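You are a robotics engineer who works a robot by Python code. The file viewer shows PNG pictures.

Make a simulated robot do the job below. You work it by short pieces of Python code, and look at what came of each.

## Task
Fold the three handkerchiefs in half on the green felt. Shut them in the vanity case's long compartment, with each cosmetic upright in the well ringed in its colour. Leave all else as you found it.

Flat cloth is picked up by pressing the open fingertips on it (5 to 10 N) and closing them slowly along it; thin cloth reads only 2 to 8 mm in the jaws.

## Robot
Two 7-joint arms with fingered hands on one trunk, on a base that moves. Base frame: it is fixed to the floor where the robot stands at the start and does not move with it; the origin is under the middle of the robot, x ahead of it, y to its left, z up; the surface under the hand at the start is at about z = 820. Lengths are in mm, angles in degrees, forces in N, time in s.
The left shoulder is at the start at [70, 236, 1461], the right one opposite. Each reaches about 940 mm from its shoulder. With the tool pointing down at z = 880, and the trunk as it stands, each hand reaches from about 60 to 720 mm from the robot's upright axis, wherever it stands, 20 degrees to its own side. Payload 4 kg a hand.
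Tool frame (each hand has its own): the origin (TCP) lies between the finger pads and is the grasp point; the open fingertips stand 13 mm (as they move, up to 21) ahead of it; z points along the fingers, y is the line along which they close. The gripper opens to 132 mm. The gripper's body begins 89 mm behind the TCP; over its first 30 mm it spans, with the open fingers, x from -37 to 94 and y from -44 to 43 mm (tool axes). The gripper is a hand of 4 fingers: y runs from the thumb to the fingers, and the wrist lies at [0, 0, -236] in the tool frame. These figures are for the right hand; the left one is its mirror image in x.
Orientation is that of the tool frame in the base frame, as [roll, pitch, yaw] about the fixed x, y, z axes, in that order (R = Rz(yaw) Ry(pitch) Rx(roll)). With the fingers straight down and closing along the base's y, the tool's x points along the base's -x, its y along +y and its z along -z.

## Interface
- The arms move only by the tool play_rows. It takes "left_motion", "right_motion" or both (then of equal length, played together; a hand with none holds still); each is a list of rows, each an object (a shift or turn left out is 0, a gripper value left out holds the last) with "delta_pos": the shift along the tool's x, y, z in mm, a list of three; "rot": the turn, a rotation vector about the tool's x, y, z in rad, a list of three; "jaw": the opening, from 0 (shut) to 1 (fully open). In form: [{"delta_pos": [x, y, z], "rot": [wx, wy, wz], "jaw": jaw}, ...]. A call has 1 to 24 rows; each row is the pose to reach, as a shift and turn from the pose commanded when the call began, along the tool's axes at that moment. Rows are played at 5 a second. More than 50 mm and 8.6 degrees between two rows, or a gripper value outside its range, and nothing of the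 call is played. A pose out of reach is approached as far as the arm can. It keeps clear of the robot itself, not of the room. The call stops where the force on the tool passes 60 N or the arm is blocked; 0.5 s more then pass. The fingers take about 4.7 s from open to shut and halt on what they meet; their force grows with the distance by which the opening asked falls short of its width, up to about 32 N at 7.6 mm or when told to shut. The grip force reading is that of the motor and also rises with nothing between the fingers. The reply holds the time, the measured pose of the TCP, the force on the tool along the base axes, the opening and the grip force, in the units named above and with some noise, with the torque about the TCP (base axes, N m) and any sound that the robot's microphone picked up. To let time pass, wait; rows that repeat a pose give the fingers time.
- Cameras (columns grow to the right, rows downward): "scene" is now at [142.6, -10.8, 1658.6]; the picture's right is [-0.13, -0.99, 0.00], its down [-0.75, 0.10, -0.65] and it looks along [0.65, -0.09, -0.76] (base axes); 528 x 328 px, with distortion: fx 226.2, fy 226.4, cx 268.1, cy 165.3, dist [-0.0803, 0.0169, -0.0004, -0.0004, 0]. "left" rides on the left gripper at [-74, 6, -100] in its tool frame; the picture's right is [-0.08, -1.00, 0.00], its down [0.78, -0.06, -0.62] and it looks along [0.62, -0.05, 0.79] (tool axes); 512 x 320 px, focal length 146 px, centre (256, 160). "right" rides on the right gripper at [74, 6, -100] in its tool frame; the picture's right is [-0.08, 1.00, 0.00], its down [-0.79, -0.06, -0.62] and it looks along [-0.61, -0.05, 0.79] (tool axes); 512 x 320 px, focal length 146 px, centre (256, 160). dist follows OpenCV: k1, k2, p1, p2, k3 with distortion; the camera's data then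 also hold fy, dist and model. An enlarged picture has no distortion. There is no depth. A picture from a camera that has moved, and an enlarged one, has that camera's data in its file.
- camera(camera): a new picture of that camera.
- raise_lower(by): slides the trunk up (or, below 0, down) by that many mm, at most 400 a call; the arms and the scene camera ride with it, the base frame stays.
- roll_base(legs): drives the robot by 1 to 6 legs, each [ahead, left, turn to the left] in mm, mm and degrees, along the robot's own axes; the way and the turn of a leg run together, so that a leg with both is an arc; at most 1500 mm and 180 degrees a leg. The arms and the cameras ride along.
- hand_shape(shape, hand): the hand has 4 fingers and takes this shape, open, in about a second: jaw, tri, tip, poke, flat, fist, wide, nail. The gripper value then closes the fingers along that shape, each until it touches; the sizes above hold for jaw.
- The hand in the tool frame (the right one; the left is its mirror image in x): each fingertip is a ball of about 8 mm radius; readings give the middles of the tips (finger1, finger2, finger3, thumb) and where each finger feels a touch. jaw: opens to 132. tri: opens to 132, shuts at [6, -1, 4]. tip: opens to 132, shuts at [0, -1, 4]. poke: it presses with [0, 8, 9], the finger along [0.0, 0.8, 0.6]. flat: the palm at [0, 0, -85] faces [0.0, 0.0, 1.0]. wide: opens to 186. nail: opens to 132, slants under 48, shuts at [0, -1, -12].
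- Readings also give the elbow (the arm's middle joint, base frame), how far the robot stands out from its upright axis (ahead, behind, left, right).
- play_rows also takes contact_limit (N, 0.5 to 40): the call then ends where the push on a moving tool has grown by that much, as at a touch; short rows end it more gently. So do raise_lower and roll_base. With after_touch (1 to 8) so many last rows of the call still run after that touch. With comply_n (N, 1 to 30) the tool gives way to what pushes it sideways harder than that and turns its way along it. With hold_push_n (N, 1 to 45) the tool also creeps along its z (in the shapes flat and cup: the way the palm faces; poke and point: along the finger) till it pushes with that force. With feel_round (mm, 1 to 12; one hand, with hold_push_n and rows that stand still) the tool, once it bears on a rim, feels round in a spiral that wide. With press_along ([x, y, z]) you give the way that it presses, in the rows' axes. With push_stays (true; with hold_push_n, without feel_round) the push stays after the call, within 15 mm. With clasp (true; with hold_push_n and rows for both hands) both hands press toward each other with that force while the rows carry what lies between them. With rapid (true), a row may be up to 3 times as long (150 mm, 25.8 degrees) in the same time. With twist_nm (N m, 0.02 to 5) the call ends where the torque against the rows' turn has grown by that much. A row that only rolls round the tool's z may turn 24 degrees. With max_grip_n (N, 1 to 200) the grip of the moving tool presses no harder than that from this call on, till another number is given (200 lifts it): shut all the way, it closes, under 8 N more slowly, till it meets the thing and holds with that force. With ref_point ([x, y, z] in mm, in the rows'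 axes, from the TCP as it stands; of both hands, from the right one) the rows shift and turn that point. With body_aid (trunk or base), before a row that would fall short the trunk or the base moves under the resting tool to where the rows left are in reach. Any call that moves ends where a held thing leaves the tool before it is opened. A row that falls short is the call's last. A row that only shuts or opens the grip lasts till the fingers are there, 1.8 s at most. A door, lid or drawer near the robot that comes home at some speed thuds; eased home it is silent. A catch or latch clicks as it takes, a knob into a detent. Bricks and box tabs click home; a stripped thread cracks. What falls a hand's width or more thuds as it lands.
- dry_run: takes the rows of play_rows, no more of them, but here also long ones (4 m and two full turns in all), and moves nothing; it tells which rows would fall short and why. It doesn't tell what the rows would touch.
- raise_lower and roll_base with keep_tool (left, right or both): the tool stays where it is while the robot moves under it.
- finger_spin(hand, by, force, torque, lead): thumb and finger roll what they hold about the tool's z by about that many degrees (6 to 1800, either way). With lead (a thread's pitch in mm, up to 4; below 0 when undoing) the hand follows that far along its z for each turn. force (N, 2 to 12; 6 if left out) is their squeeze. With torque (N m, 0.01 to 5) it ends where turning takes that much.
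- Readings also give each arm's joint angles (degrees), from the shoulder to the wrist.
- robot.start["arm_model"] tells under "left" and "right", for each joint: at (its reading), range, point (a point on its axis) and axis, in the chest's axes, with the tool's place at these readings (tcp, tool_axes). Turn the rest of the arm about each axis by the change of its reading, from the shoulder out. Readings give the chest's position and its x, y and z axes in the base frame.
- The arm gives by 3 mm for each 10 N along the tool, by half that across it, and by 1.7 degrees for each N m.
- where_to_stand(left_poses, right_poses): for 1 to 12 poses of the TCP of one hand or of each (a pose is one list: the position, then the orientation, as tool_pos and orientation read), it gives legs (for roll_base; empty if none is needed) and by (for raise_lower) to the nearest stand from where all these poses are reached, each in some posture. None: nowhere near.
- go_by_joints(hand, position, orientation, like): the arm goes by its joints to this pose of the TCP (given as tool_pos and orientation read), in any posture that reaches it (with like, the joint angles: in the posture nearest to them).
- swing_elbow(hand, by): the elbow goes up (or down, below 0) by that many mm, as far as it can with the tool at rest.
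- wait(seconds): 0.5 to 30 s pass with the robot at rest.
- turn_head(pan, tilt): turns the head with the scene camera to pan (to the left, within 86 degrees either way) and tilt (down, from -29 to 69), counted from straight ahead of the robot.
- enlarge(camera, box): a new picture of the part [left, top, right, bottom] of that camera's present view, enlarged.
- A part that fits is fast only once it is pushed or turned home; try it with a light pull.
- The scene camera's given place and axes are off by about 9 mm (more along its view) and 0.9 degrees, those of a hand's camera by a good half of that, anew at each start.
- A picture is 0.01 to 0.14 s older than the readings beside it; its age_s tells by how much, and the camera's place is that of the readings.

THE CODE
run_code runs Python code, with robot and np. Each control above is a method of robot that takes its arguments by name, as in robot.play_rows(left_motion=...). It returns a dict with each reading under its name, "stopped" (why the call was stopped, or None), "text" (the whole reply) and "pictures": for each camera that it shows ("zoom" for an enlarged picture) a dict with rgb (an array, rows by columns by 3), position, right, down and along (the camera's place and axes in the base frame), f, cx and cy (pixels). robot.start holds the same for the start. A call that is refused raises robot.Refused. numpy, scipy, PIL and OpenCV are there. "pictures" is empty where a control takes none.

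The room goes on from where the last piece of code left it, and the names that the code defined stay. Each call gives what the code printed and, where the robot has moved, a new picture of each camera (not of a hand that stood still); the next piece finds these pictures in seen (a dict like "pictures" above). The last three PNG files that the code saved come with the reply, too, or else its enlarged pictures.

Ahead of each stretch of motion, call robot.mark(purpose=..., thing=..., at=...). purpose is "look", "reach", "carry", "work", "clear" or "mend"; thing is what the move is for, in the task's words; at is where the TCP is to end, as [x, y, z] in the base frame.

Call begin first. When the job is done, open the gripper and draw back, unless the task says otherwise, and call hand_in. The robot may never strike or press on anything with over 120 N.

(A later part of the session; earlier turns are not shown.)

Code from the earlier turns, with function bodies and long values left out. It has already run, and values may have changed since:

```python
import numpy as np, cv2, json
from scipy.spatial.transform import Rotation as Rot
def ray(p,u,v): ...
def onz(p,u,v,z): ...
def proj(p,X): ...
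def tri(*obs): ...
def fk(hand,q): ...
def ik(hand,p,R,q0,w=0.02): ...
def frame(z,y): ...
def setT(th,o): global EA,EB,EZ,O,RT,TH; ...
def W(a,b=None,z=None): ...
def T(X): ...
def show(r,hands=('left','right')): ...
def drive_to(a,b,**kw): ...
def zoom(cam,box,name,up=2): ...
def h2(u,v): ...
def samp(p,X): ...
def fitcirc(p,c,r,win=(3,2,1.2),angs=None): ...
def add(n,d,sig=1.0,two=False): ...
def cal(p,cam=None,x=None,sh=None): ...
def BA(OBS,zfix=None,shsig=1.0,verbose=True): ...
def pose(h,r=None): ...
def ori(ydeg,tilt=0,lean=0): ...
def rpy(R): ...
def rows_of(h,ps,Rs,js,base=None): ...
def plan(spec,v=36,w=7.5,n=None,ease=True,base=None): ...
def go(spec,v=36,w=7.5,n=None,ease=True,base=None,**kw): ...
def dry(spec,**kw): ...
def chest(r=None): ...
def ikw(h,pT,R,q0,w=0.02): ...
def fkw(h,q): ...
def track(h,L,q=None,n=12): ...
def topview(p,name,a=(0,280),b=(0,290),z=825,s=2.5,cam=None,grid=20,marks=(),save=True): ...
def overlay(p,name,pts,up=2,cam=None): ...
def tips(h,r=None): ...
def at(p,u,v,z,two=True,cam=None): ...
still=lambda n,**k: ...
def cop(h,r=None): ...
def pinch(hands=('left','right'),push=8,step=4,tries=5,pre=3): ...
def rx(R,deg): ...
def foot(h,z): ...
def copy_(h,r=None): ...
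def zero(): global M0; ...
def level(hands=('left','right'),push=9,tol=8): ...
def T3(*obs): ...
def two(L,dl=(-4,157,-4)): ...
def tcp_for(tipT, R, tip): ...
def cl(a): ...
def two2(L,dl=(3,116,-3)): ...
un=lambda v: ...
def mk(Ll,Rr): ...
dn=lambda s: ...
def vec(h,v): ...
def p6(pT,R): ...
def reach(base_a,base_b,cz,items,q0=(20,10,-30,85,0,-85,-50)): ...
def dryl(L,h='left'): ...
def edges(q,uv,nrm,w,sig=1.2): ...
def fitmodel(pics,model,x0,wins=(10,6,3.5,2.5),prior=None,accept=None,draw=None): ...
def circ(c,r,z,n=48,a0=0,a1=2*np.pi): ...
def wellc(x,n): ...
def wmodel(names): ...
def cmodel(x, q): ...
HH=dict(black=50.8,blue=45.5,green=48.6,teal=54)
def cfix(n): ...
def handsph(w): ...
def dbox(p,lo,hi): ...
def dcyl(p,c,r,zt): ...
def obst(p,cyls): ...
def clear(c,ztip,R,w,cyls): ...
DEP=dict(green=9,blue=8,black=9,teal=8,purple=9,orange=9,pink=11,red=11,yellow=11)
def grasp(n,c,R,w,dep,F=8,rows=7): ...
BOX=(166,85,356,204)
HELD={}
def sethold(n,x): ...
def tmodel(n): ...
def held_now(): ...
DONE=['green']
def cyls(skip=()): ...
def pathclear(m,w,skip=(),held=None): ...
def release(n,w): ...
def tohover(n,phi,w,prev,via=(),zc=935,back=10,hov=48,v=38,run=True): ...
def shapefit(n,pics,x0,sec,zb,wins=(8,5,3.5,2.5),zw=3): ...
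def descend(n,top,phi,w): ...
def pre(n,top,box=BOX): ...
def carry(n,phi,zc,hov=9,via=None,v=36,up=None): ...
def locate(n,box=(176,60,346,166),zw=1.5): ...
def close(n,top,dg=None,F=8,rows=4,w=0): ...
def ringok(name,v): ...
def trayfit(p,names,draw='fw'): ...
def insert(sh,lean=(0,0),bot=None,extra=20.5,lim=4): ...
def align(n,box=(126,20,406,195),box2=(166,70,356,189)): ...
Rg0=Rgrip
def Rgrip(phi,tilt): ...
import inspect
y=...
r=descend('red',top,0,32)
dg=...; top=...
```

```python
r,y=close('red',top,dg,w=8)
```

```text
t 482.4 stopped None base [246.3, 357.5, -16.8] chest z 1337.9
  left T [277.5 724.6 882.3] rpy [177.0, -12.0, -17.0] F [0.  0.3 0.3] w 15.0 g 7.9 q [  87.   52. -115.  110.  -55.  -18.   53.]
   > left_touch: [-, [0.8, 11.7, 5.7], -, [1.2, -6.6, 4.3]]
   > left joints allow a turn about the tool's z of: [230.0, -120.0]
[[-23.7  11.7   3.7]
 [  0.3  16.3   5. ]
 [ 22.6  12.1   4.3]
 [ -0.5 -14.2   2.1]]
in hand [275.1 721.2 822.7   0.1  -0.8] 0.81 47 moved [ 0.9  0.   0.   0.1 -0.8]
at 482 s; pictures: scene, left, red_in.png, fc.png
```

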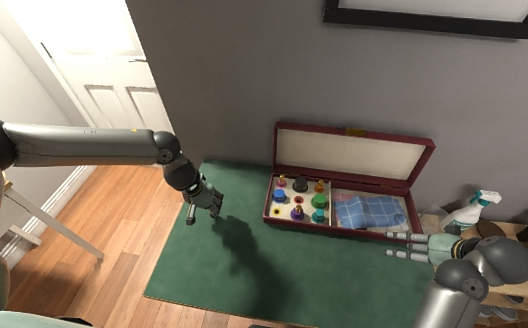

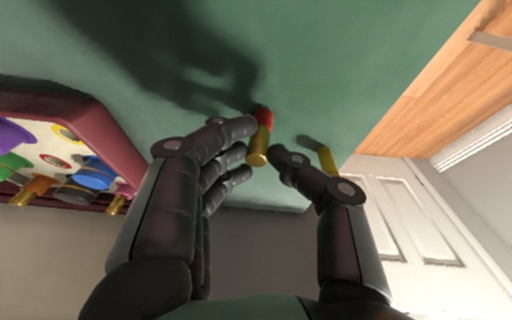

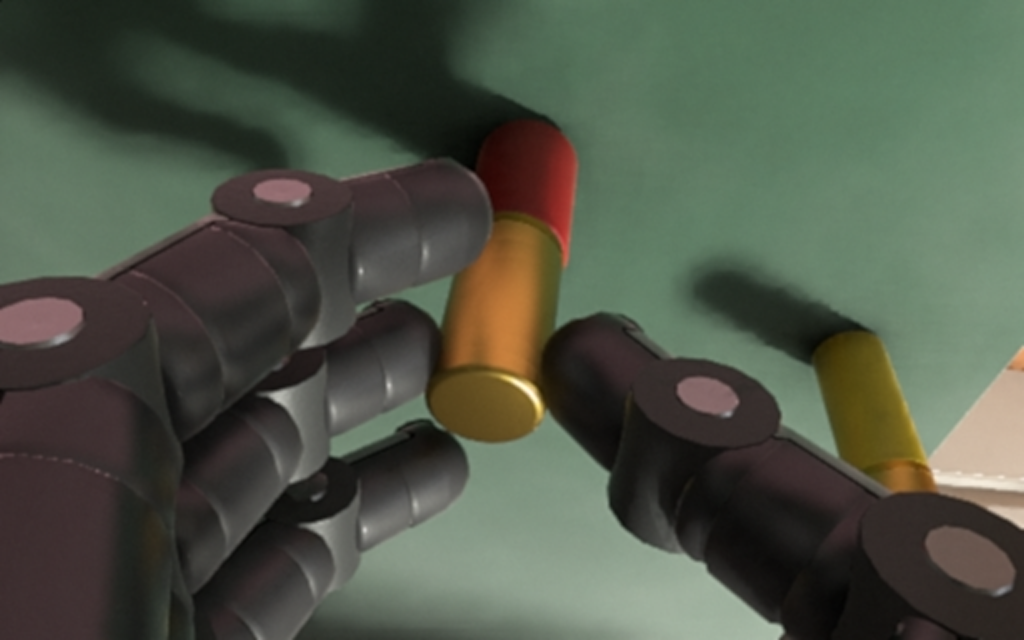

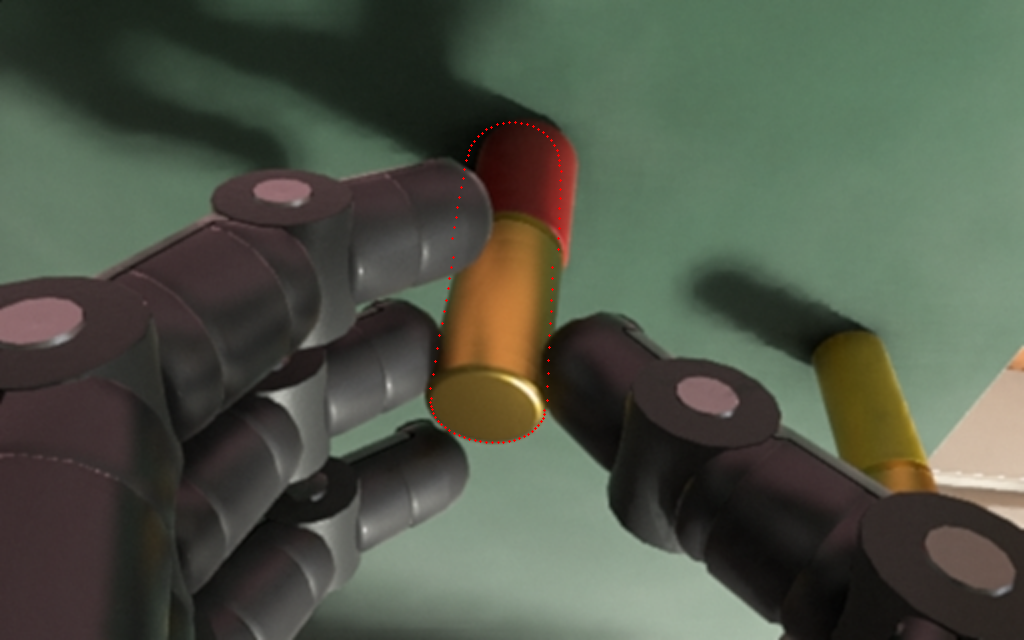

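```python
p=zoom('left',BOX,'red_in')
def refit(n,p,top):
    x0=np.r_[np.array(top)-[0,0,HH[n]],0,0]; best=None; dep=HH[n]-DEP[n]
    for lb in (0,-2,-4,-6):
        s=x0.copy(); s[4]=lb; s[1]-=np.radians(lb)*dep
        y,e,k=fitmodel([p],tmodel(n),s,wins=(5,3.5,2.5),prior=lambda y:np.r_[(y[2]-x0[2])*6,y[3]*.3,y[4]*.05])
        print(lb,y.round(1),e,k)
        if best is None or k-20*e>best[2]-20*best[1]: best=(y,e,k)
    y,e,k=fitmodel([p],tmodel(n),best[0],wins=(2.5,),prior=lambda y:np.r_[(y[2]-x0[2])*6,(y-best[0])*.2],draw='fc'); print(y.round(1),e,k); return y
y=refit('red',p,top)
```

```text
0 [273.9 724.3 822.7   1.8  -4.3] 0.53 71
-2 [273.9 724.4 822.7   1.8  -4.4] 0.62 66
-4 [273.9 724.4 822.7   1.8  -4.4] 0.62 65
-6 [273.9 724.4 822.7   1.8  -4.3] 0.57 66
[273.9 724.4 822.7   1.8  -4.4] 0.6 66
at 482 s; pictures: red_in.png, fc.png
```

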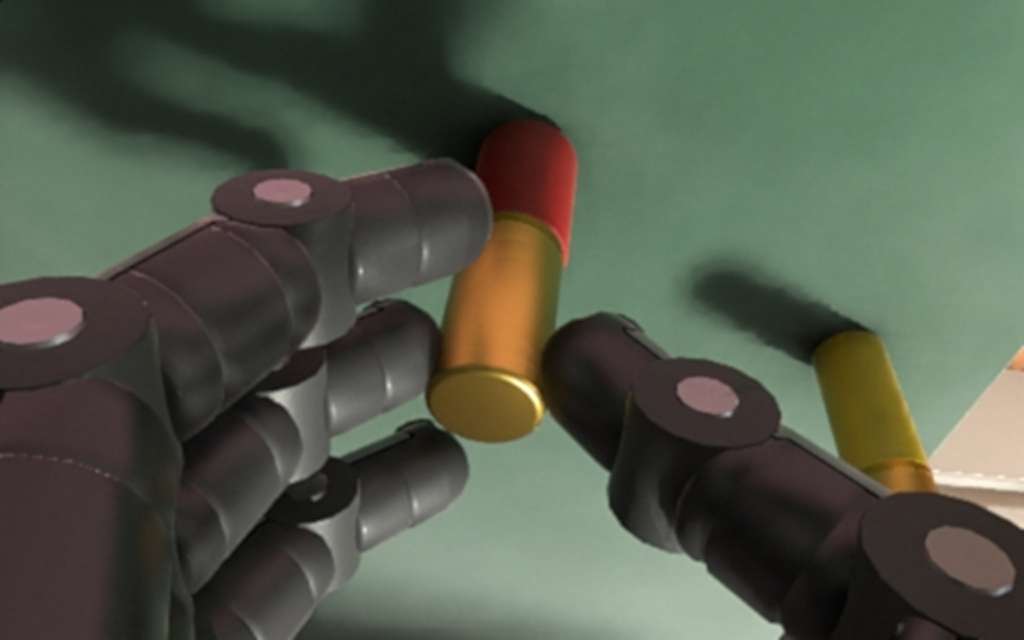

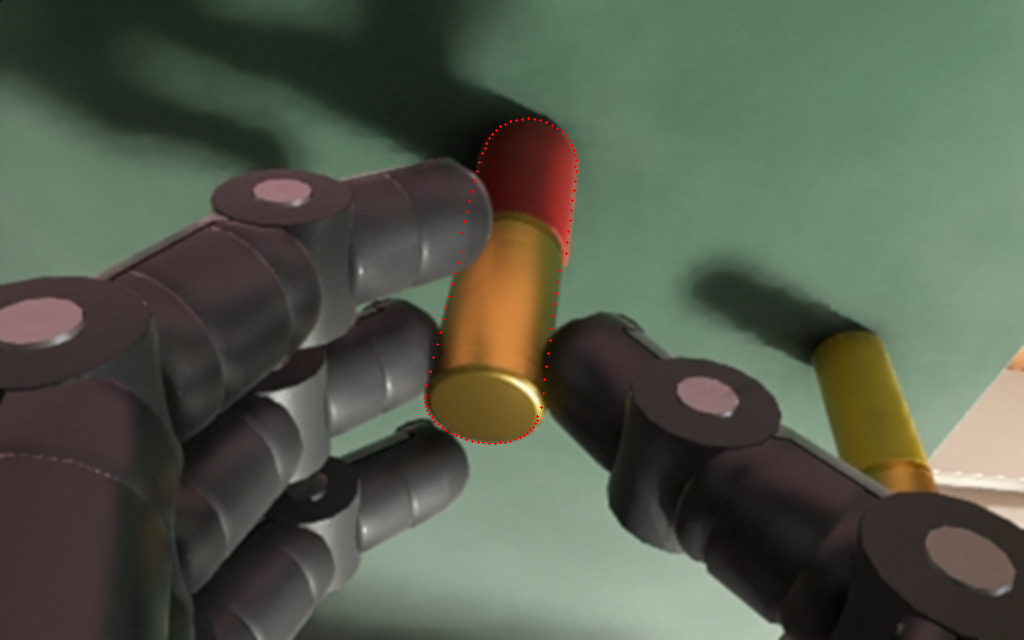

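```python
def sethold2(n,y):
    p0,R0=pose('left'); ax=np.array([np.radians(y[3]),np.radians(y[4]),1.]); ax/=np.linalg.norm(ax)
    HELD.update(n=n,bot=R0.T@(W(*y[:3])-p0),ax=R0.T@(RT@ax))
def upright(R):
    a=R@HELD['ax']; v=np.cross(a,[0,0,1.]); return Rot.from_rotvec(v/np.linalg.norm(v)*np.arcsin(np.linalg.norm(v))).as_matrix()@R
src=inspect.getsource(carry).replace("def carry(","def carry2(").replace("R=Rgrip(phi,TILT[n]);","R=upright(Rgrip(phi,TILT[n]));")
exec(src)
y[3]=1.0
sethold2('red',y); print(held_now().round(1))
r=carry2('red',0,896,hov=10,via=(345,560))
if r is not None:
    c,y,x0,xx=align('red')
```

```text
[273.9 724.4 822.7   1.   -4.3]
13 every row is in reach hand (19.8, 'purple', 12) item (9.4, 12)
t 486.0 stopped None base [246.3, 357.5, -16.8] chest z 1334.6
  left T [369.3 435.2 916.7] rpy [172.6, -12.8, -16.3] F [ 0.3  0.2 -0.1] w 14.3 g 7.5 q [  88.    8. -108.   79.  -60.   -9.   71.]
   > left_touch: [-, [1.1, 11.9, 4.7], -, [1.6, -6.7, 4.5]]
   > left joints allow a turn about the tool's z of: [270.0, -120.0]
tray offset [-8.2 -5.7 -2.  -0.1] 0.18 149 of 153
held: expected [366.6 430.5 857.2   0.2  -0.1] fit [366.5 430.5 857.3   1.    0.2] 0.51 64
well [366.8 431.4 847.4] shift needed [ 0.3  0.9 -9.9] lean [1.  0.2]
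at 486 s; pictures: scene, left, fw.png, hv2.png, fc.png
```

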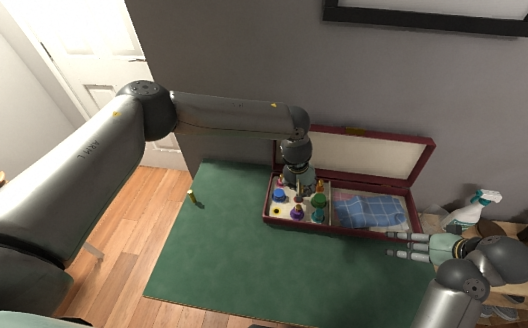

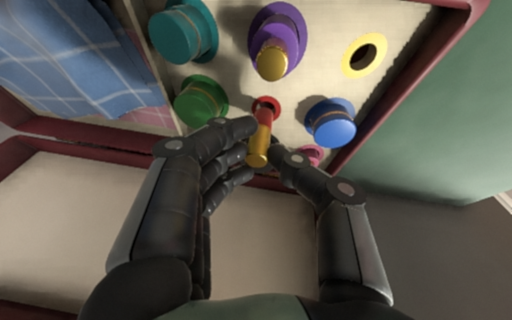

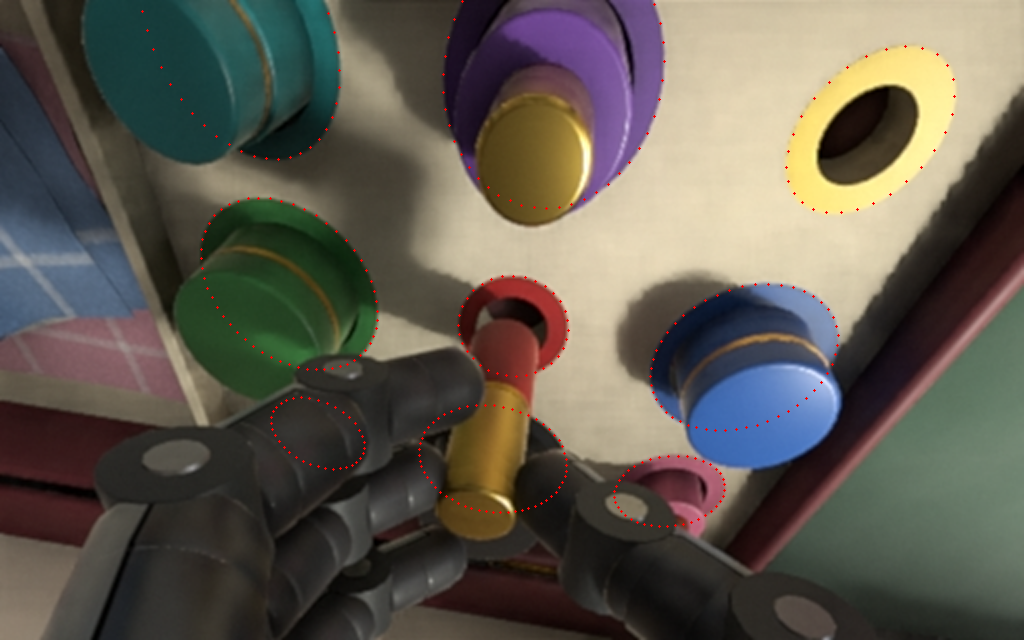

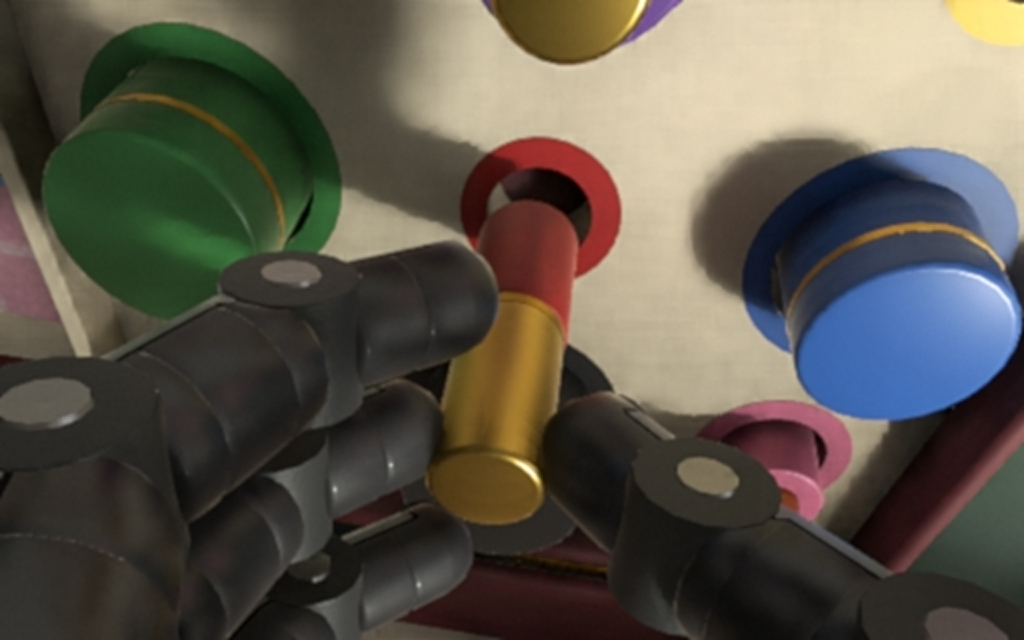

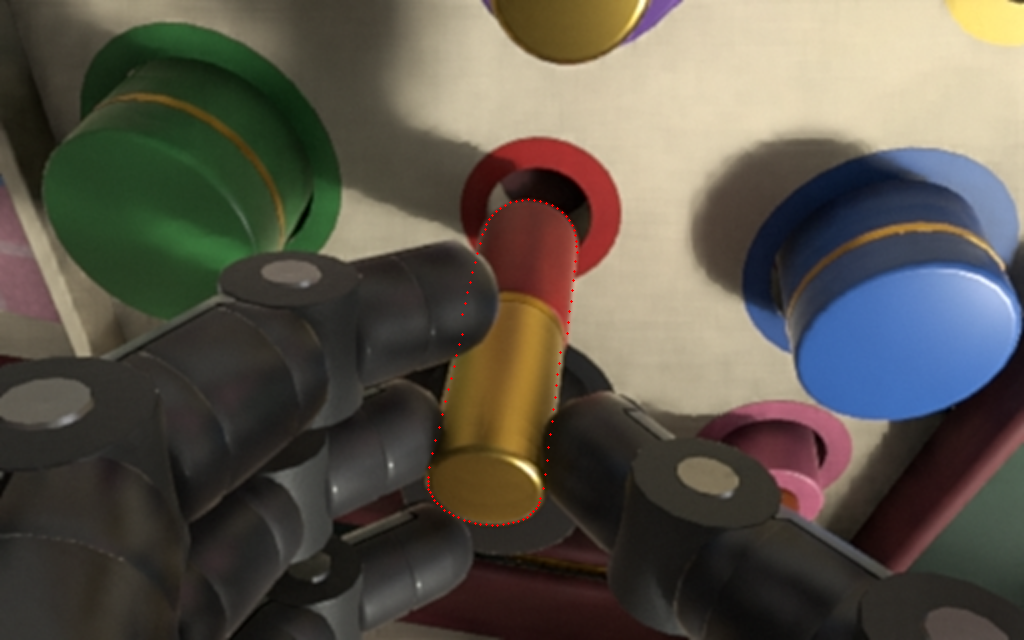

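```python
r,dz=insert([0.3,0.9,-9.9],lean=(0.5,0.2),bot=y[:3],extra=19.5)
p=zoom('left',(166,70,356,189),'ins')
```

```text
t 488.8 stopped stopped in row 9 (left hand): the force on the tool changed by as much as was asked; the commanded pose now lies on the row's line, as far along as the tool got base [246.3, 357.5, -16.8] chest z 1334.6
  left T [369.2 436.4 889.5] rpy [172.7, -13.3, -16.3] F [0.2 0.4 1.8] w 14.1 g 8.1 q [  85.    7. -110.   77.  -58.  -10.   69.]
   > left_touch: [-, [0.7, 10.9, 5.2], -, [1.0, -8.1, 4.5]]
   > left joints allow a turn about the tool's z of: [260.0, -130.0]
   > stopped in row 9 (left hand): the force on the tool changed by as much as was asked; the commanded pose now lies on the row's line, as far along as the tool got
below the rim by 17.3
at 489 s; pictures: scene, left, ins.png
```

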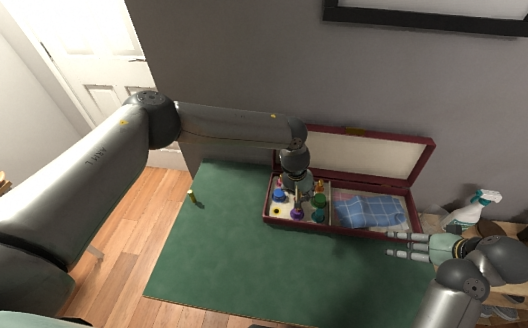

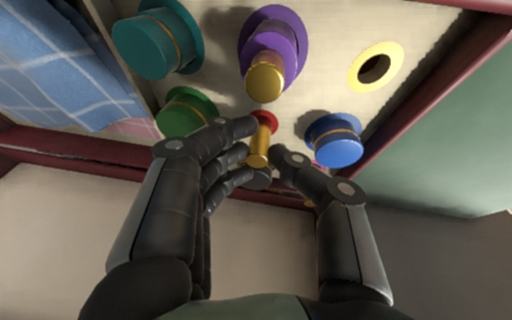

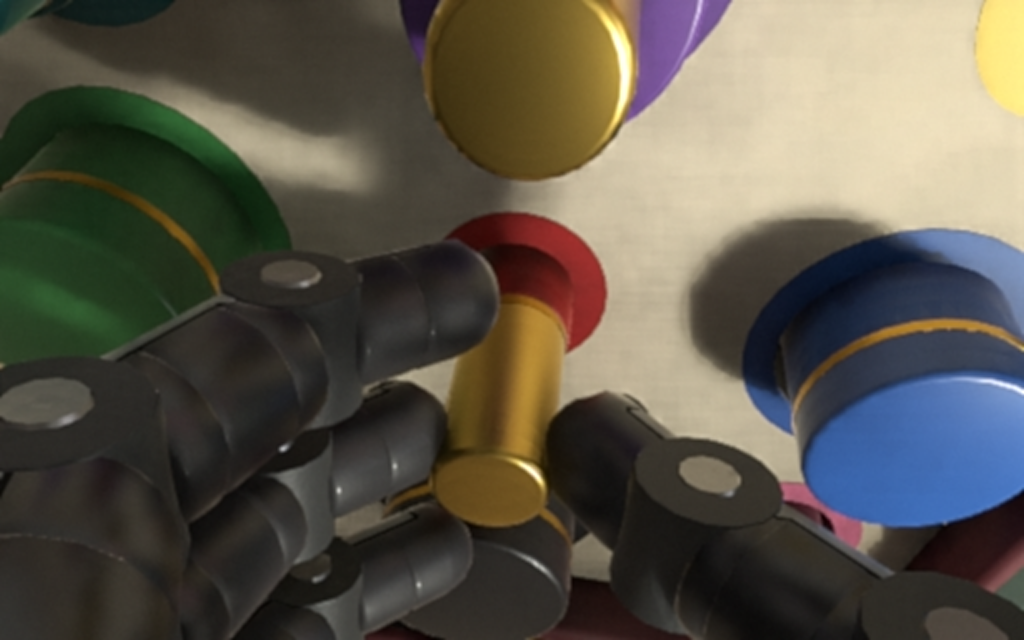

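```python
r=release('red',32); DONE.append('red')
p=zoom('left',(166,70,356,189),'rel')
def Rgrip(phi,tilt): return rx(Rg0(phi,tilt),-6.5)
r=tohover('yellow',0,30,'red',via=[(360,470,946,.15)])
if r is not None: top=locate('yellow')
```

```text
t 490.4 stopped None base [246.3, 357.6, -16.8] chest z 1334.7
  left T [369.  436.8 888.9] rpy [172.7, -13.3, -16.3] F [0.2 0.3 0.1] w 31.2 g 0.2 q [  85.    7. -110.   77.  -58.  -10.   69.]
   > left joints allow a turn about the tool's z of: [260.0, -130.0]
[[-22.5  23.1   4.8]
 [  0.6  24.6   5. ]
 [ 22.9  23.1   4.8]
 [ -0.4 -25.1   3.7]]
14 every row is in reach (17.6, 'purple', 0)
t 494.4 stopped None base [246.3, 357.6, -16.7] chest z 1334.4
  left T [312.1 811.4 936.8] rpy [173.6, -8.3, -16.9] F [0.2 0.3 0.2] w 29.7 g 0.1 q [  96.   60. -114.  100.  -60.   -1.   39.]
   > left joints allow a turn about the tool's z of: [220.0, -140.0]
yellow base at [320.6 809.2 822.2   0.   -0. ] 0.59 67 offset [-7.6 -6.1  0.7]
at 494 s; pictures: scene, left, rel.png, yellow_hv.png, fc.png
```

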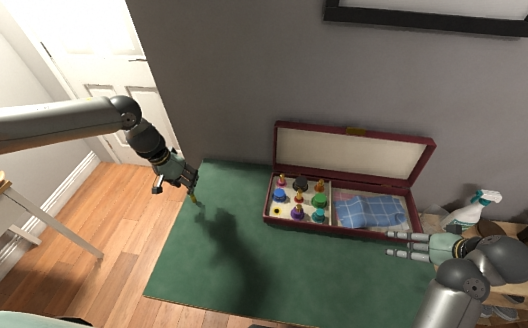

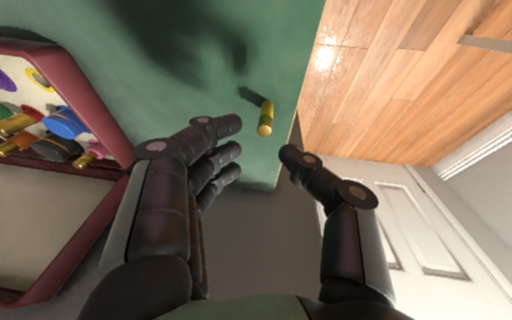

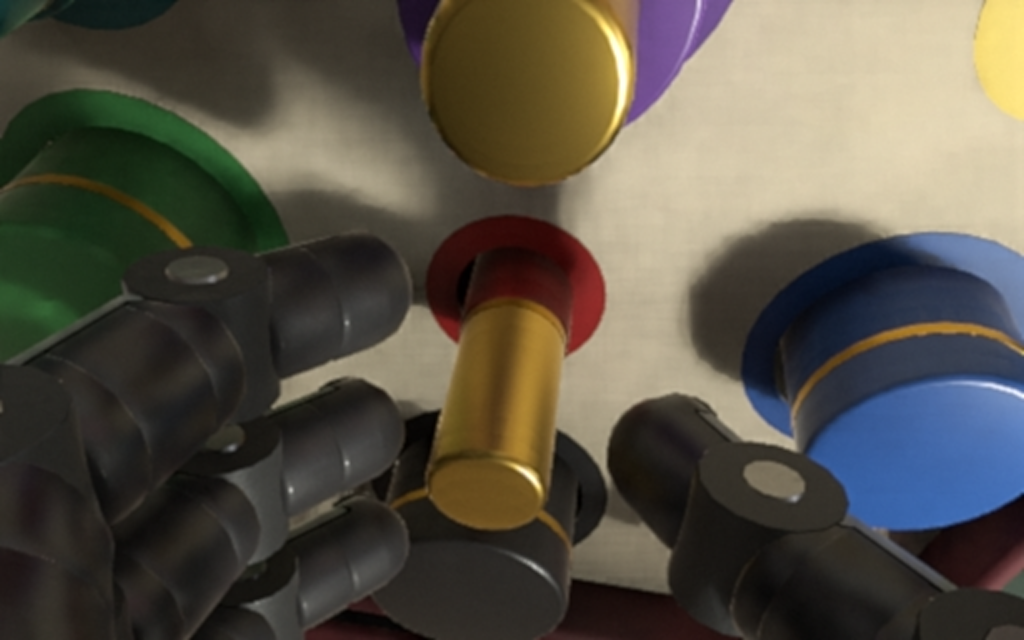

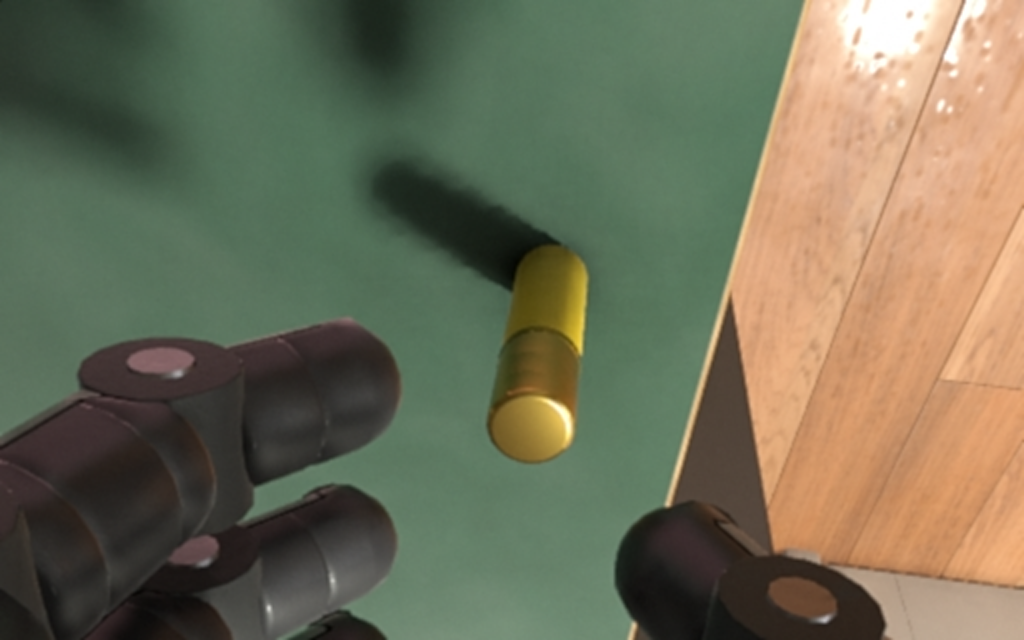

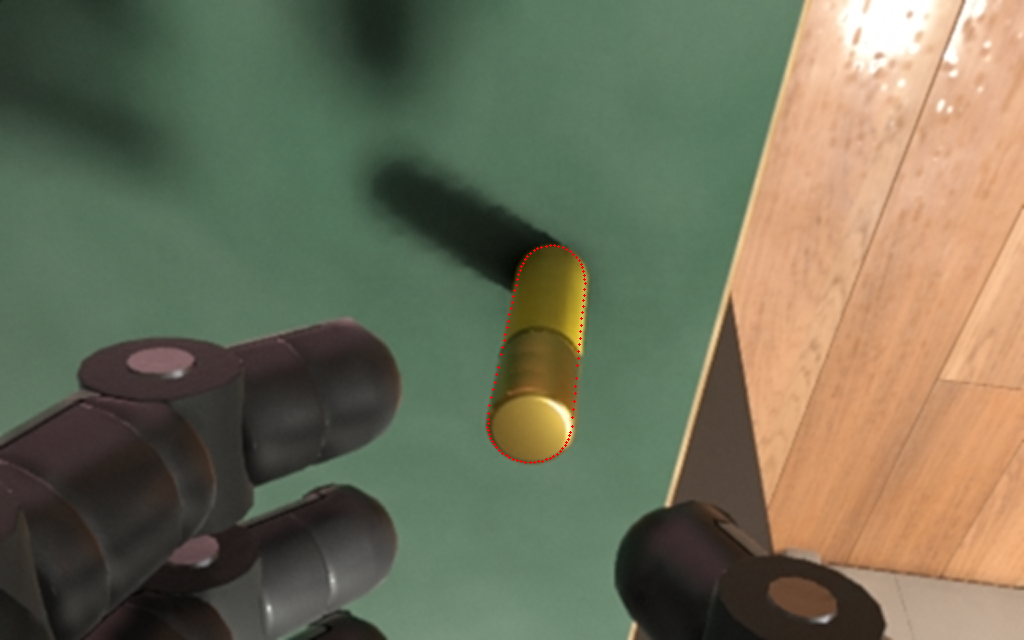

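```python
OFF=np.array([-3.4,3.4,4.5])
r=descend('yellow',top,0,30)
if r is not None:
    ps=zoom('scene',(250,110,450,245),'case')
    top,dg=pre('yellow',top)
```

```text
(99, '', 0)
t 495.8 stopped None base [246.3, 357.6, -16.8] chest z 1334.4
  left T [323.8 813.5 880.6] rpy [173.3, -7.6, -17.3] F [0.2 0.3 0.2] w 29.7 g 0.1 q [  89.   56. -115.   92.  -54.   -1.   35.]
   > left joints allow a turn about the tool's z of: [210.0, -140.0]
top [319.6 809.5 886.5] 0.42 89 grip point off centre by [-1.2  0.1 -0.5]
at 496 s; pictures: scene, left, case.png, yellow_pre.png, fc.png
```

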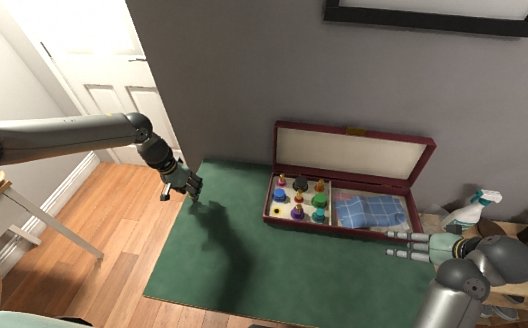

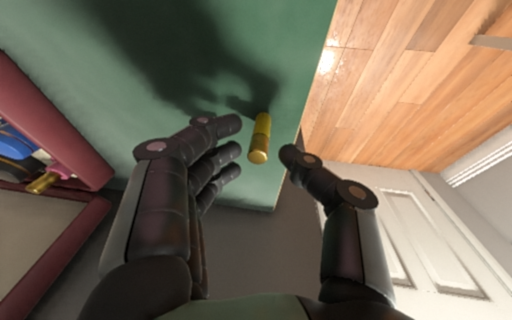

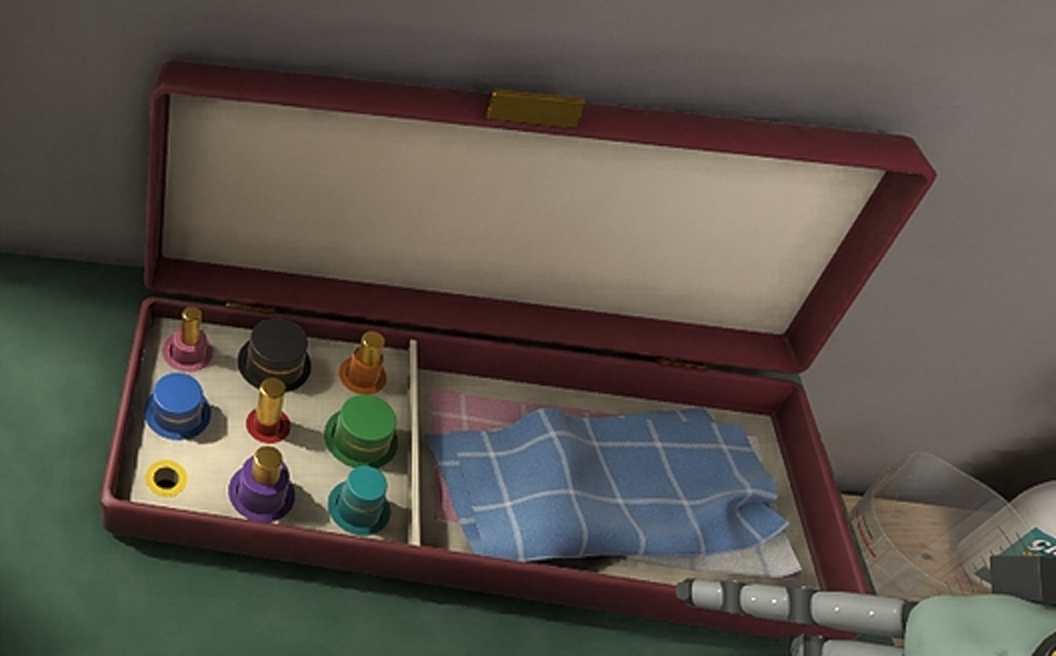

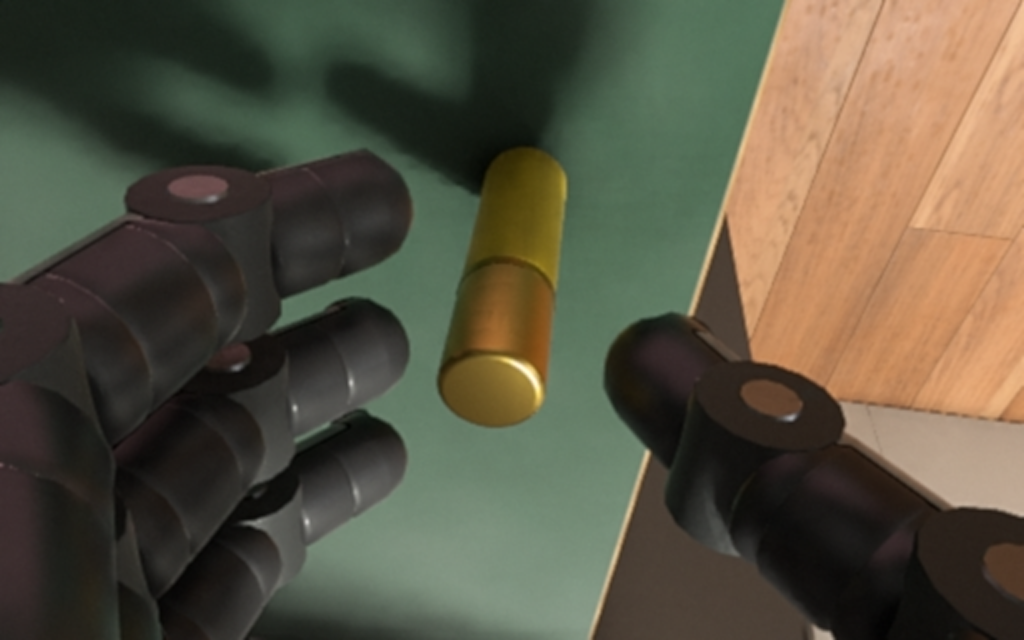

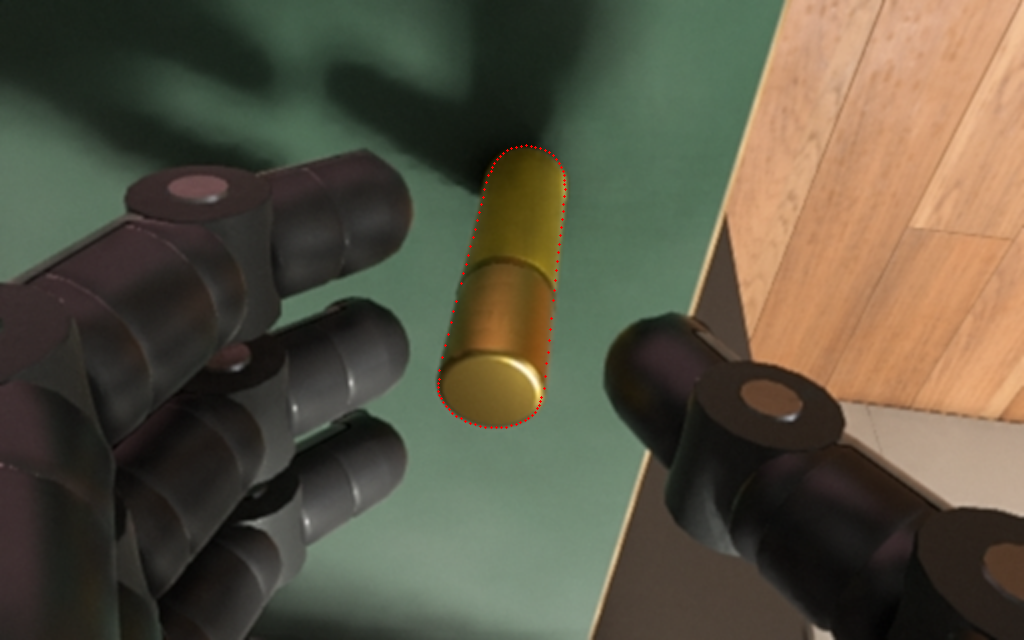

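```python
r,y=close('yellow',top,None,w=6.5)
y=refit('yellow',zoom('left',BOX,'yellow_in'),top)
```

```text
t 497.7 stopped None base [246.3, 357.6, -16.8] chest z 1334.4
  left T [323.6 814.  880.4] rpy [173.3, -7.6, -17.3] F [0.3 0.2 0.2] w 11.4 g 7.4 q [  89.   56. -115.   92.  -54.   -1.   35.]
   > left_touch: [-, [2.3, 10.5, 5.6], -, [0.1, -8.1, 4.2]]
   > left joints allow a turn about the tool's z of: [210.0, -140.0]
[[-22.7  11.1   4.6]
 [  0.5  16.1   4.8]
 [ 22.4   8.9   3.3]
 [ -0.2 -14.1   1.6]]
in hand [320.4 810.8 822.7   0.7  -0.4] 0.56 69 moved [ 0.8  1.3  0.2  0.7 -0.4]
0 [320.1 811.8 822.5   1.5  -1.6] 0.61 63
-2 [320.1 811.8 822.5   1.5  -1.6] 0.63 67
-4 [320.  811.9 822.5   1.5  -1.7] 0.66 65
-6 [320.1 811.8 822.5   1.5  -1.7] 0.67 67
[319.9 811.9 822.5   1.7  -1.7] 0.67 68
at 498 s; pictures: scene, left, yellow_in.png, fc.png
```

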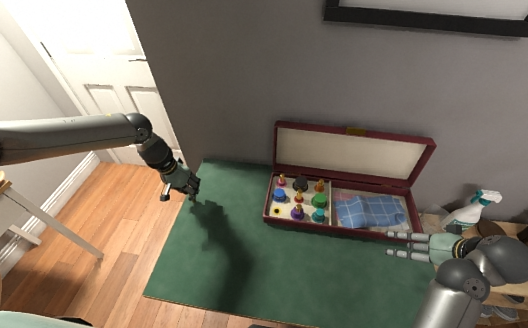

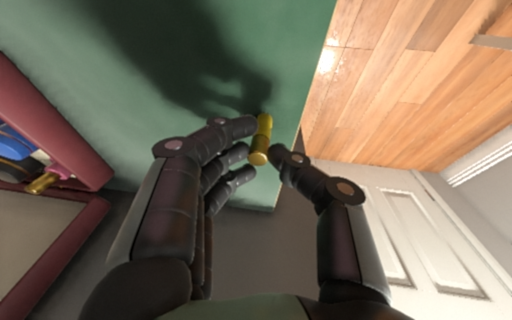

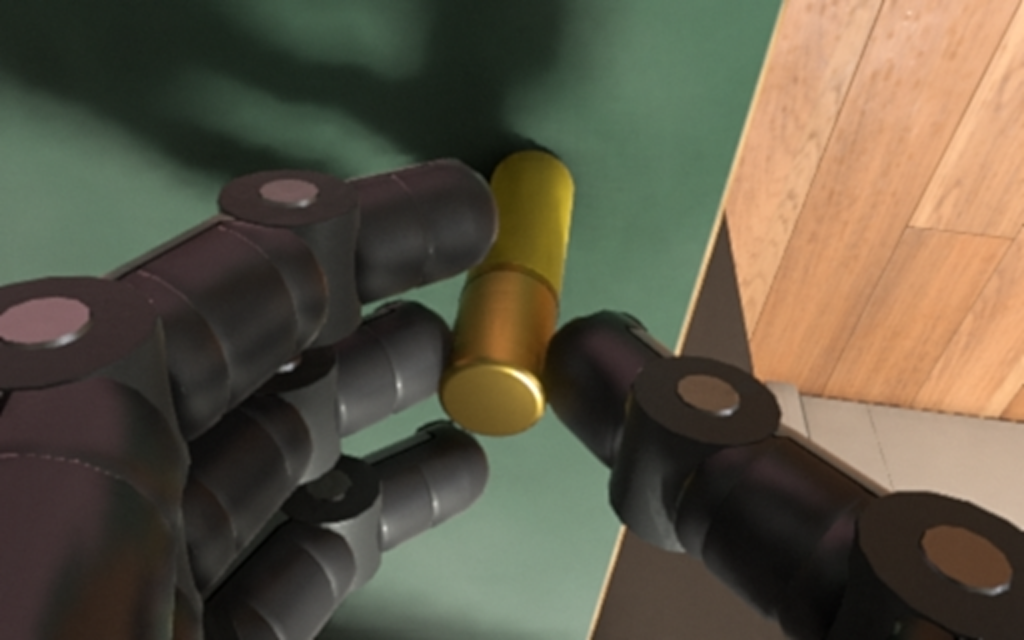

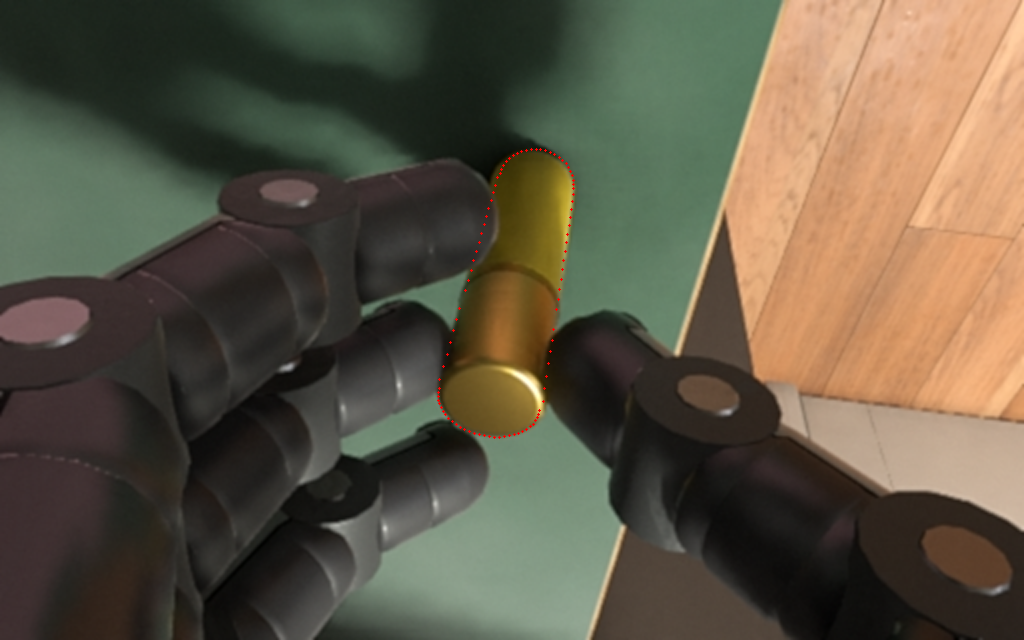

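```python
y[3]=1.0; y[0]+=.4
sethold2('yellow',y)
r=carry2('yellow',0,884,hov=10)
if r is not None:
    c,y,x0,xx=align('yellow')
```

```text
13 every row is in reach hand (33.3, 'purple', 12) item (9.4, 12)
t 501.5 stopped None base [246.3, 357.5, -16.8] chest z 1334.5
  left T [312.7 506.3 915.3] rpy [171.9, -8.7, -16.7] F [ 0.2  0.3 -0.1] w 8.8 g 8.1 q [  88.   22. -107.   96.  -62.  -10.   72.]
   > left_touch: [-, [1.6, 10.1, 4.4], -, [1.3, -5.9, 4.1]]
   > left joints allow a turn about the tool's z of: [260.0, -110.0]
tray offset [-8.2 -5.6 -0.8 -0. ] 0.15 108 of 114
held: expected [310.4 502.8 857.4  -0.1  -0.3] fit [310.5 501.5 857.5   1.2   0.9] 0.36 71
well [308.9 503.4 848.6] shift needed [-1.7  1.9 -8.9] lean [1.2 0.9]
at 501 s; pictures: scene, left, fw.png, hv2.png, fc.png
```

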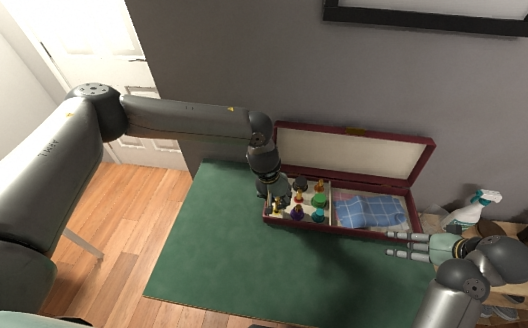

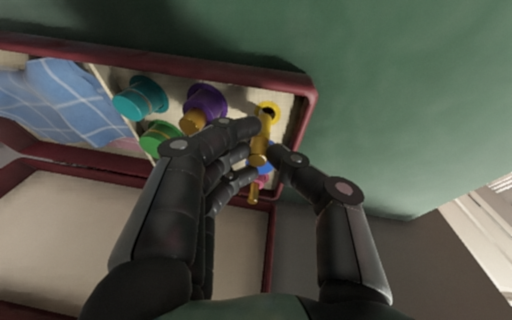

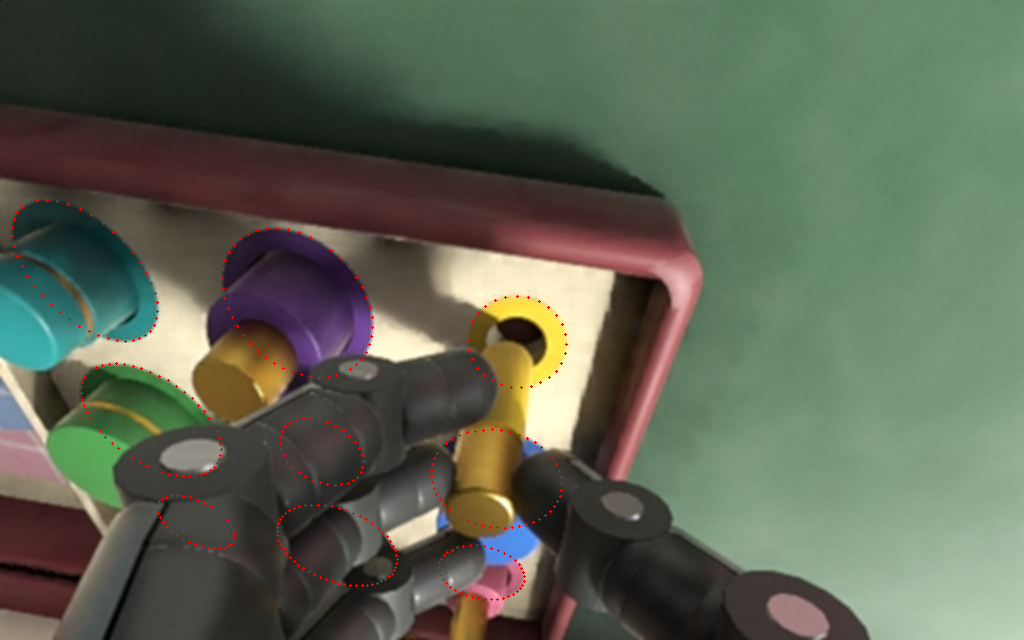

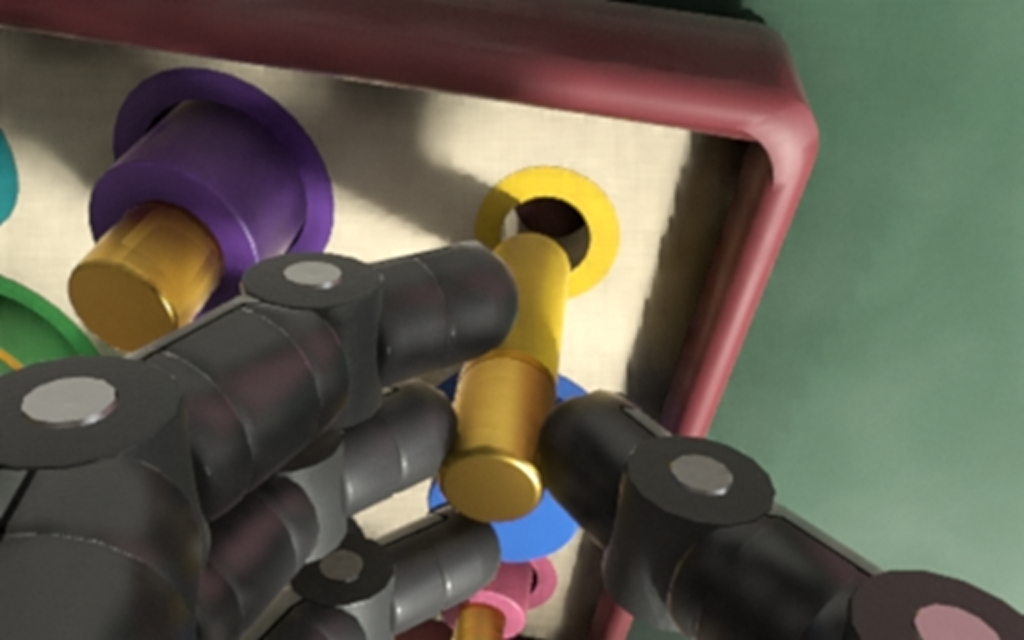

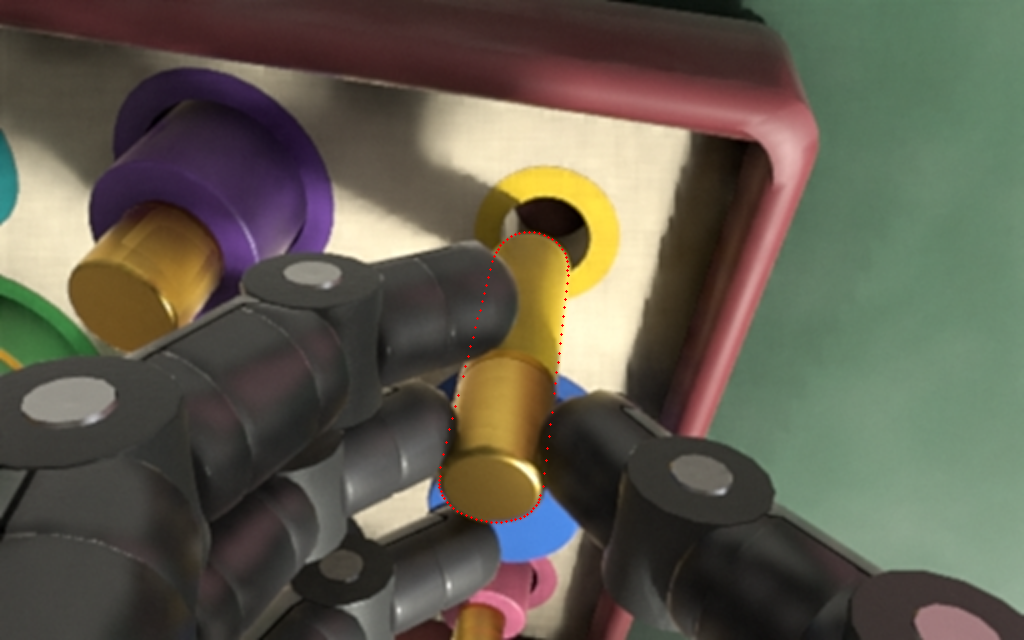

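```python
r,dz=insert([-1.6,1.8,-8.9],lean=(0.6,0.8),bot=y[:3],extra=20)
p=zoom('left',(166,70,356,189),'ins')
```

```text
t 504.1 stopped stopped in row 9 (left hand): the force on the tool changed by as much as was asked; the commanded pose now lies on the row's line, as far along as the tool got base [246.3, 357.6, -16.8] chest z 1337.1
  left T [309.9 507.5 888. ] rpy [172.5, -9.1, -16.8] F [0.3 0.4 1.9] w 7.7 g 8.0 q [  85.   20. -109.   94.  -59.  -12.   71.]
   > left_touch: [-, [1.1, 9.9, 4.8], -, [0.9, -7.1, 5.0]]
   > left joints allow a turn about the tool's z of: [260.0, -110.0]
   > stopped in row 9 (left hand): the force on the tool changed by as much as was asked; the commanded pose now lies on the row's line, as far along as the tool got
below the rim by 18.4
at 504 s; pictures: scene, left, ins.png
```

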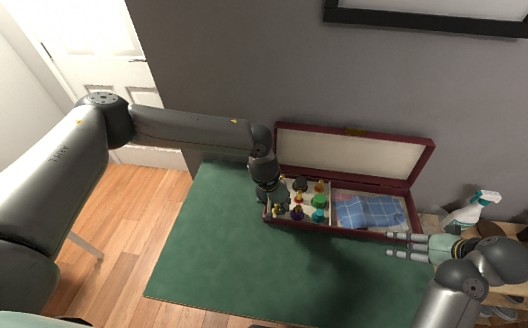

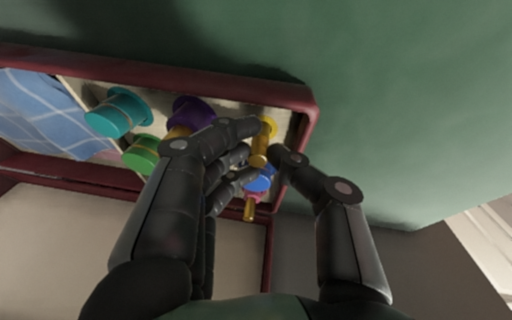

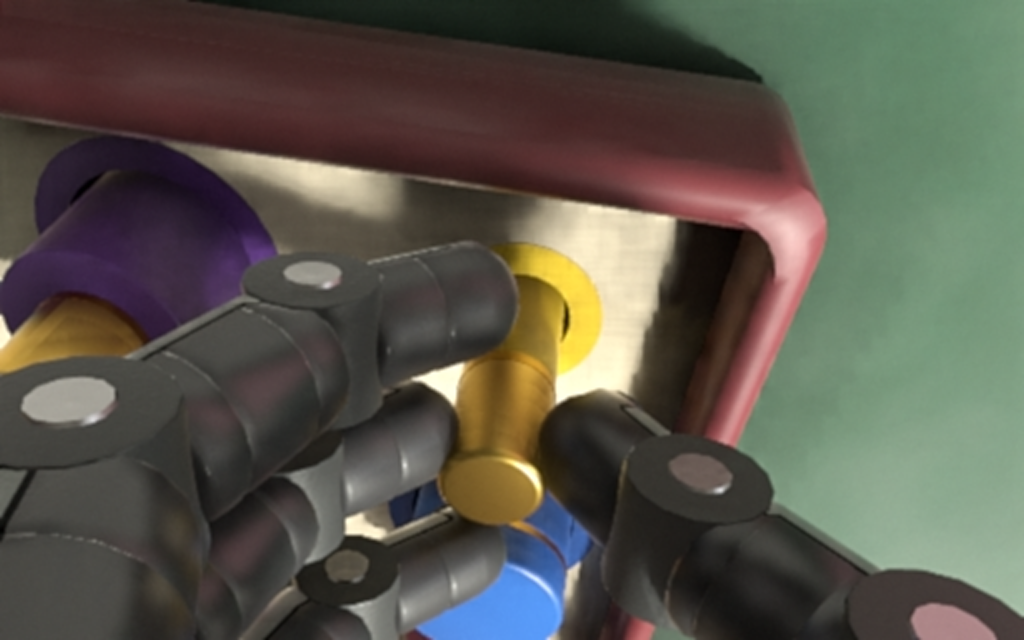

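```python
r=release('yellow',32); DONE.append('yellow')
pl=zoom('left',(166,70,356,189),'rel')
p1=zoom('scene',(320,110,390,154),'clasp')
p2=zoom('scene',(300,200,400,262),'front')
```

```text
t 505.7 stopped None base [246.3, 357.5, -16.8] chest z 1337.1
  left T [309.8 507.5 887.5] rpy [172.4, -9.1, -16.8] F [0.4 0.4 0.2] w 31.9 g 0.1 q [  85.   20. -109.   94.  -59.  -12.   71.]
   > left joints allow a turn about the tool's z of: [260.0, -110.0]
[[-23.4  24.3   4.8]
 [  0.2  24.3   4.8]
 [ 23.2  23.1   5.2]
 [ -0.1 -25.    4.1]]
at 506 s; pictures: scene, left, rel.png, clasp.png, front.png
```

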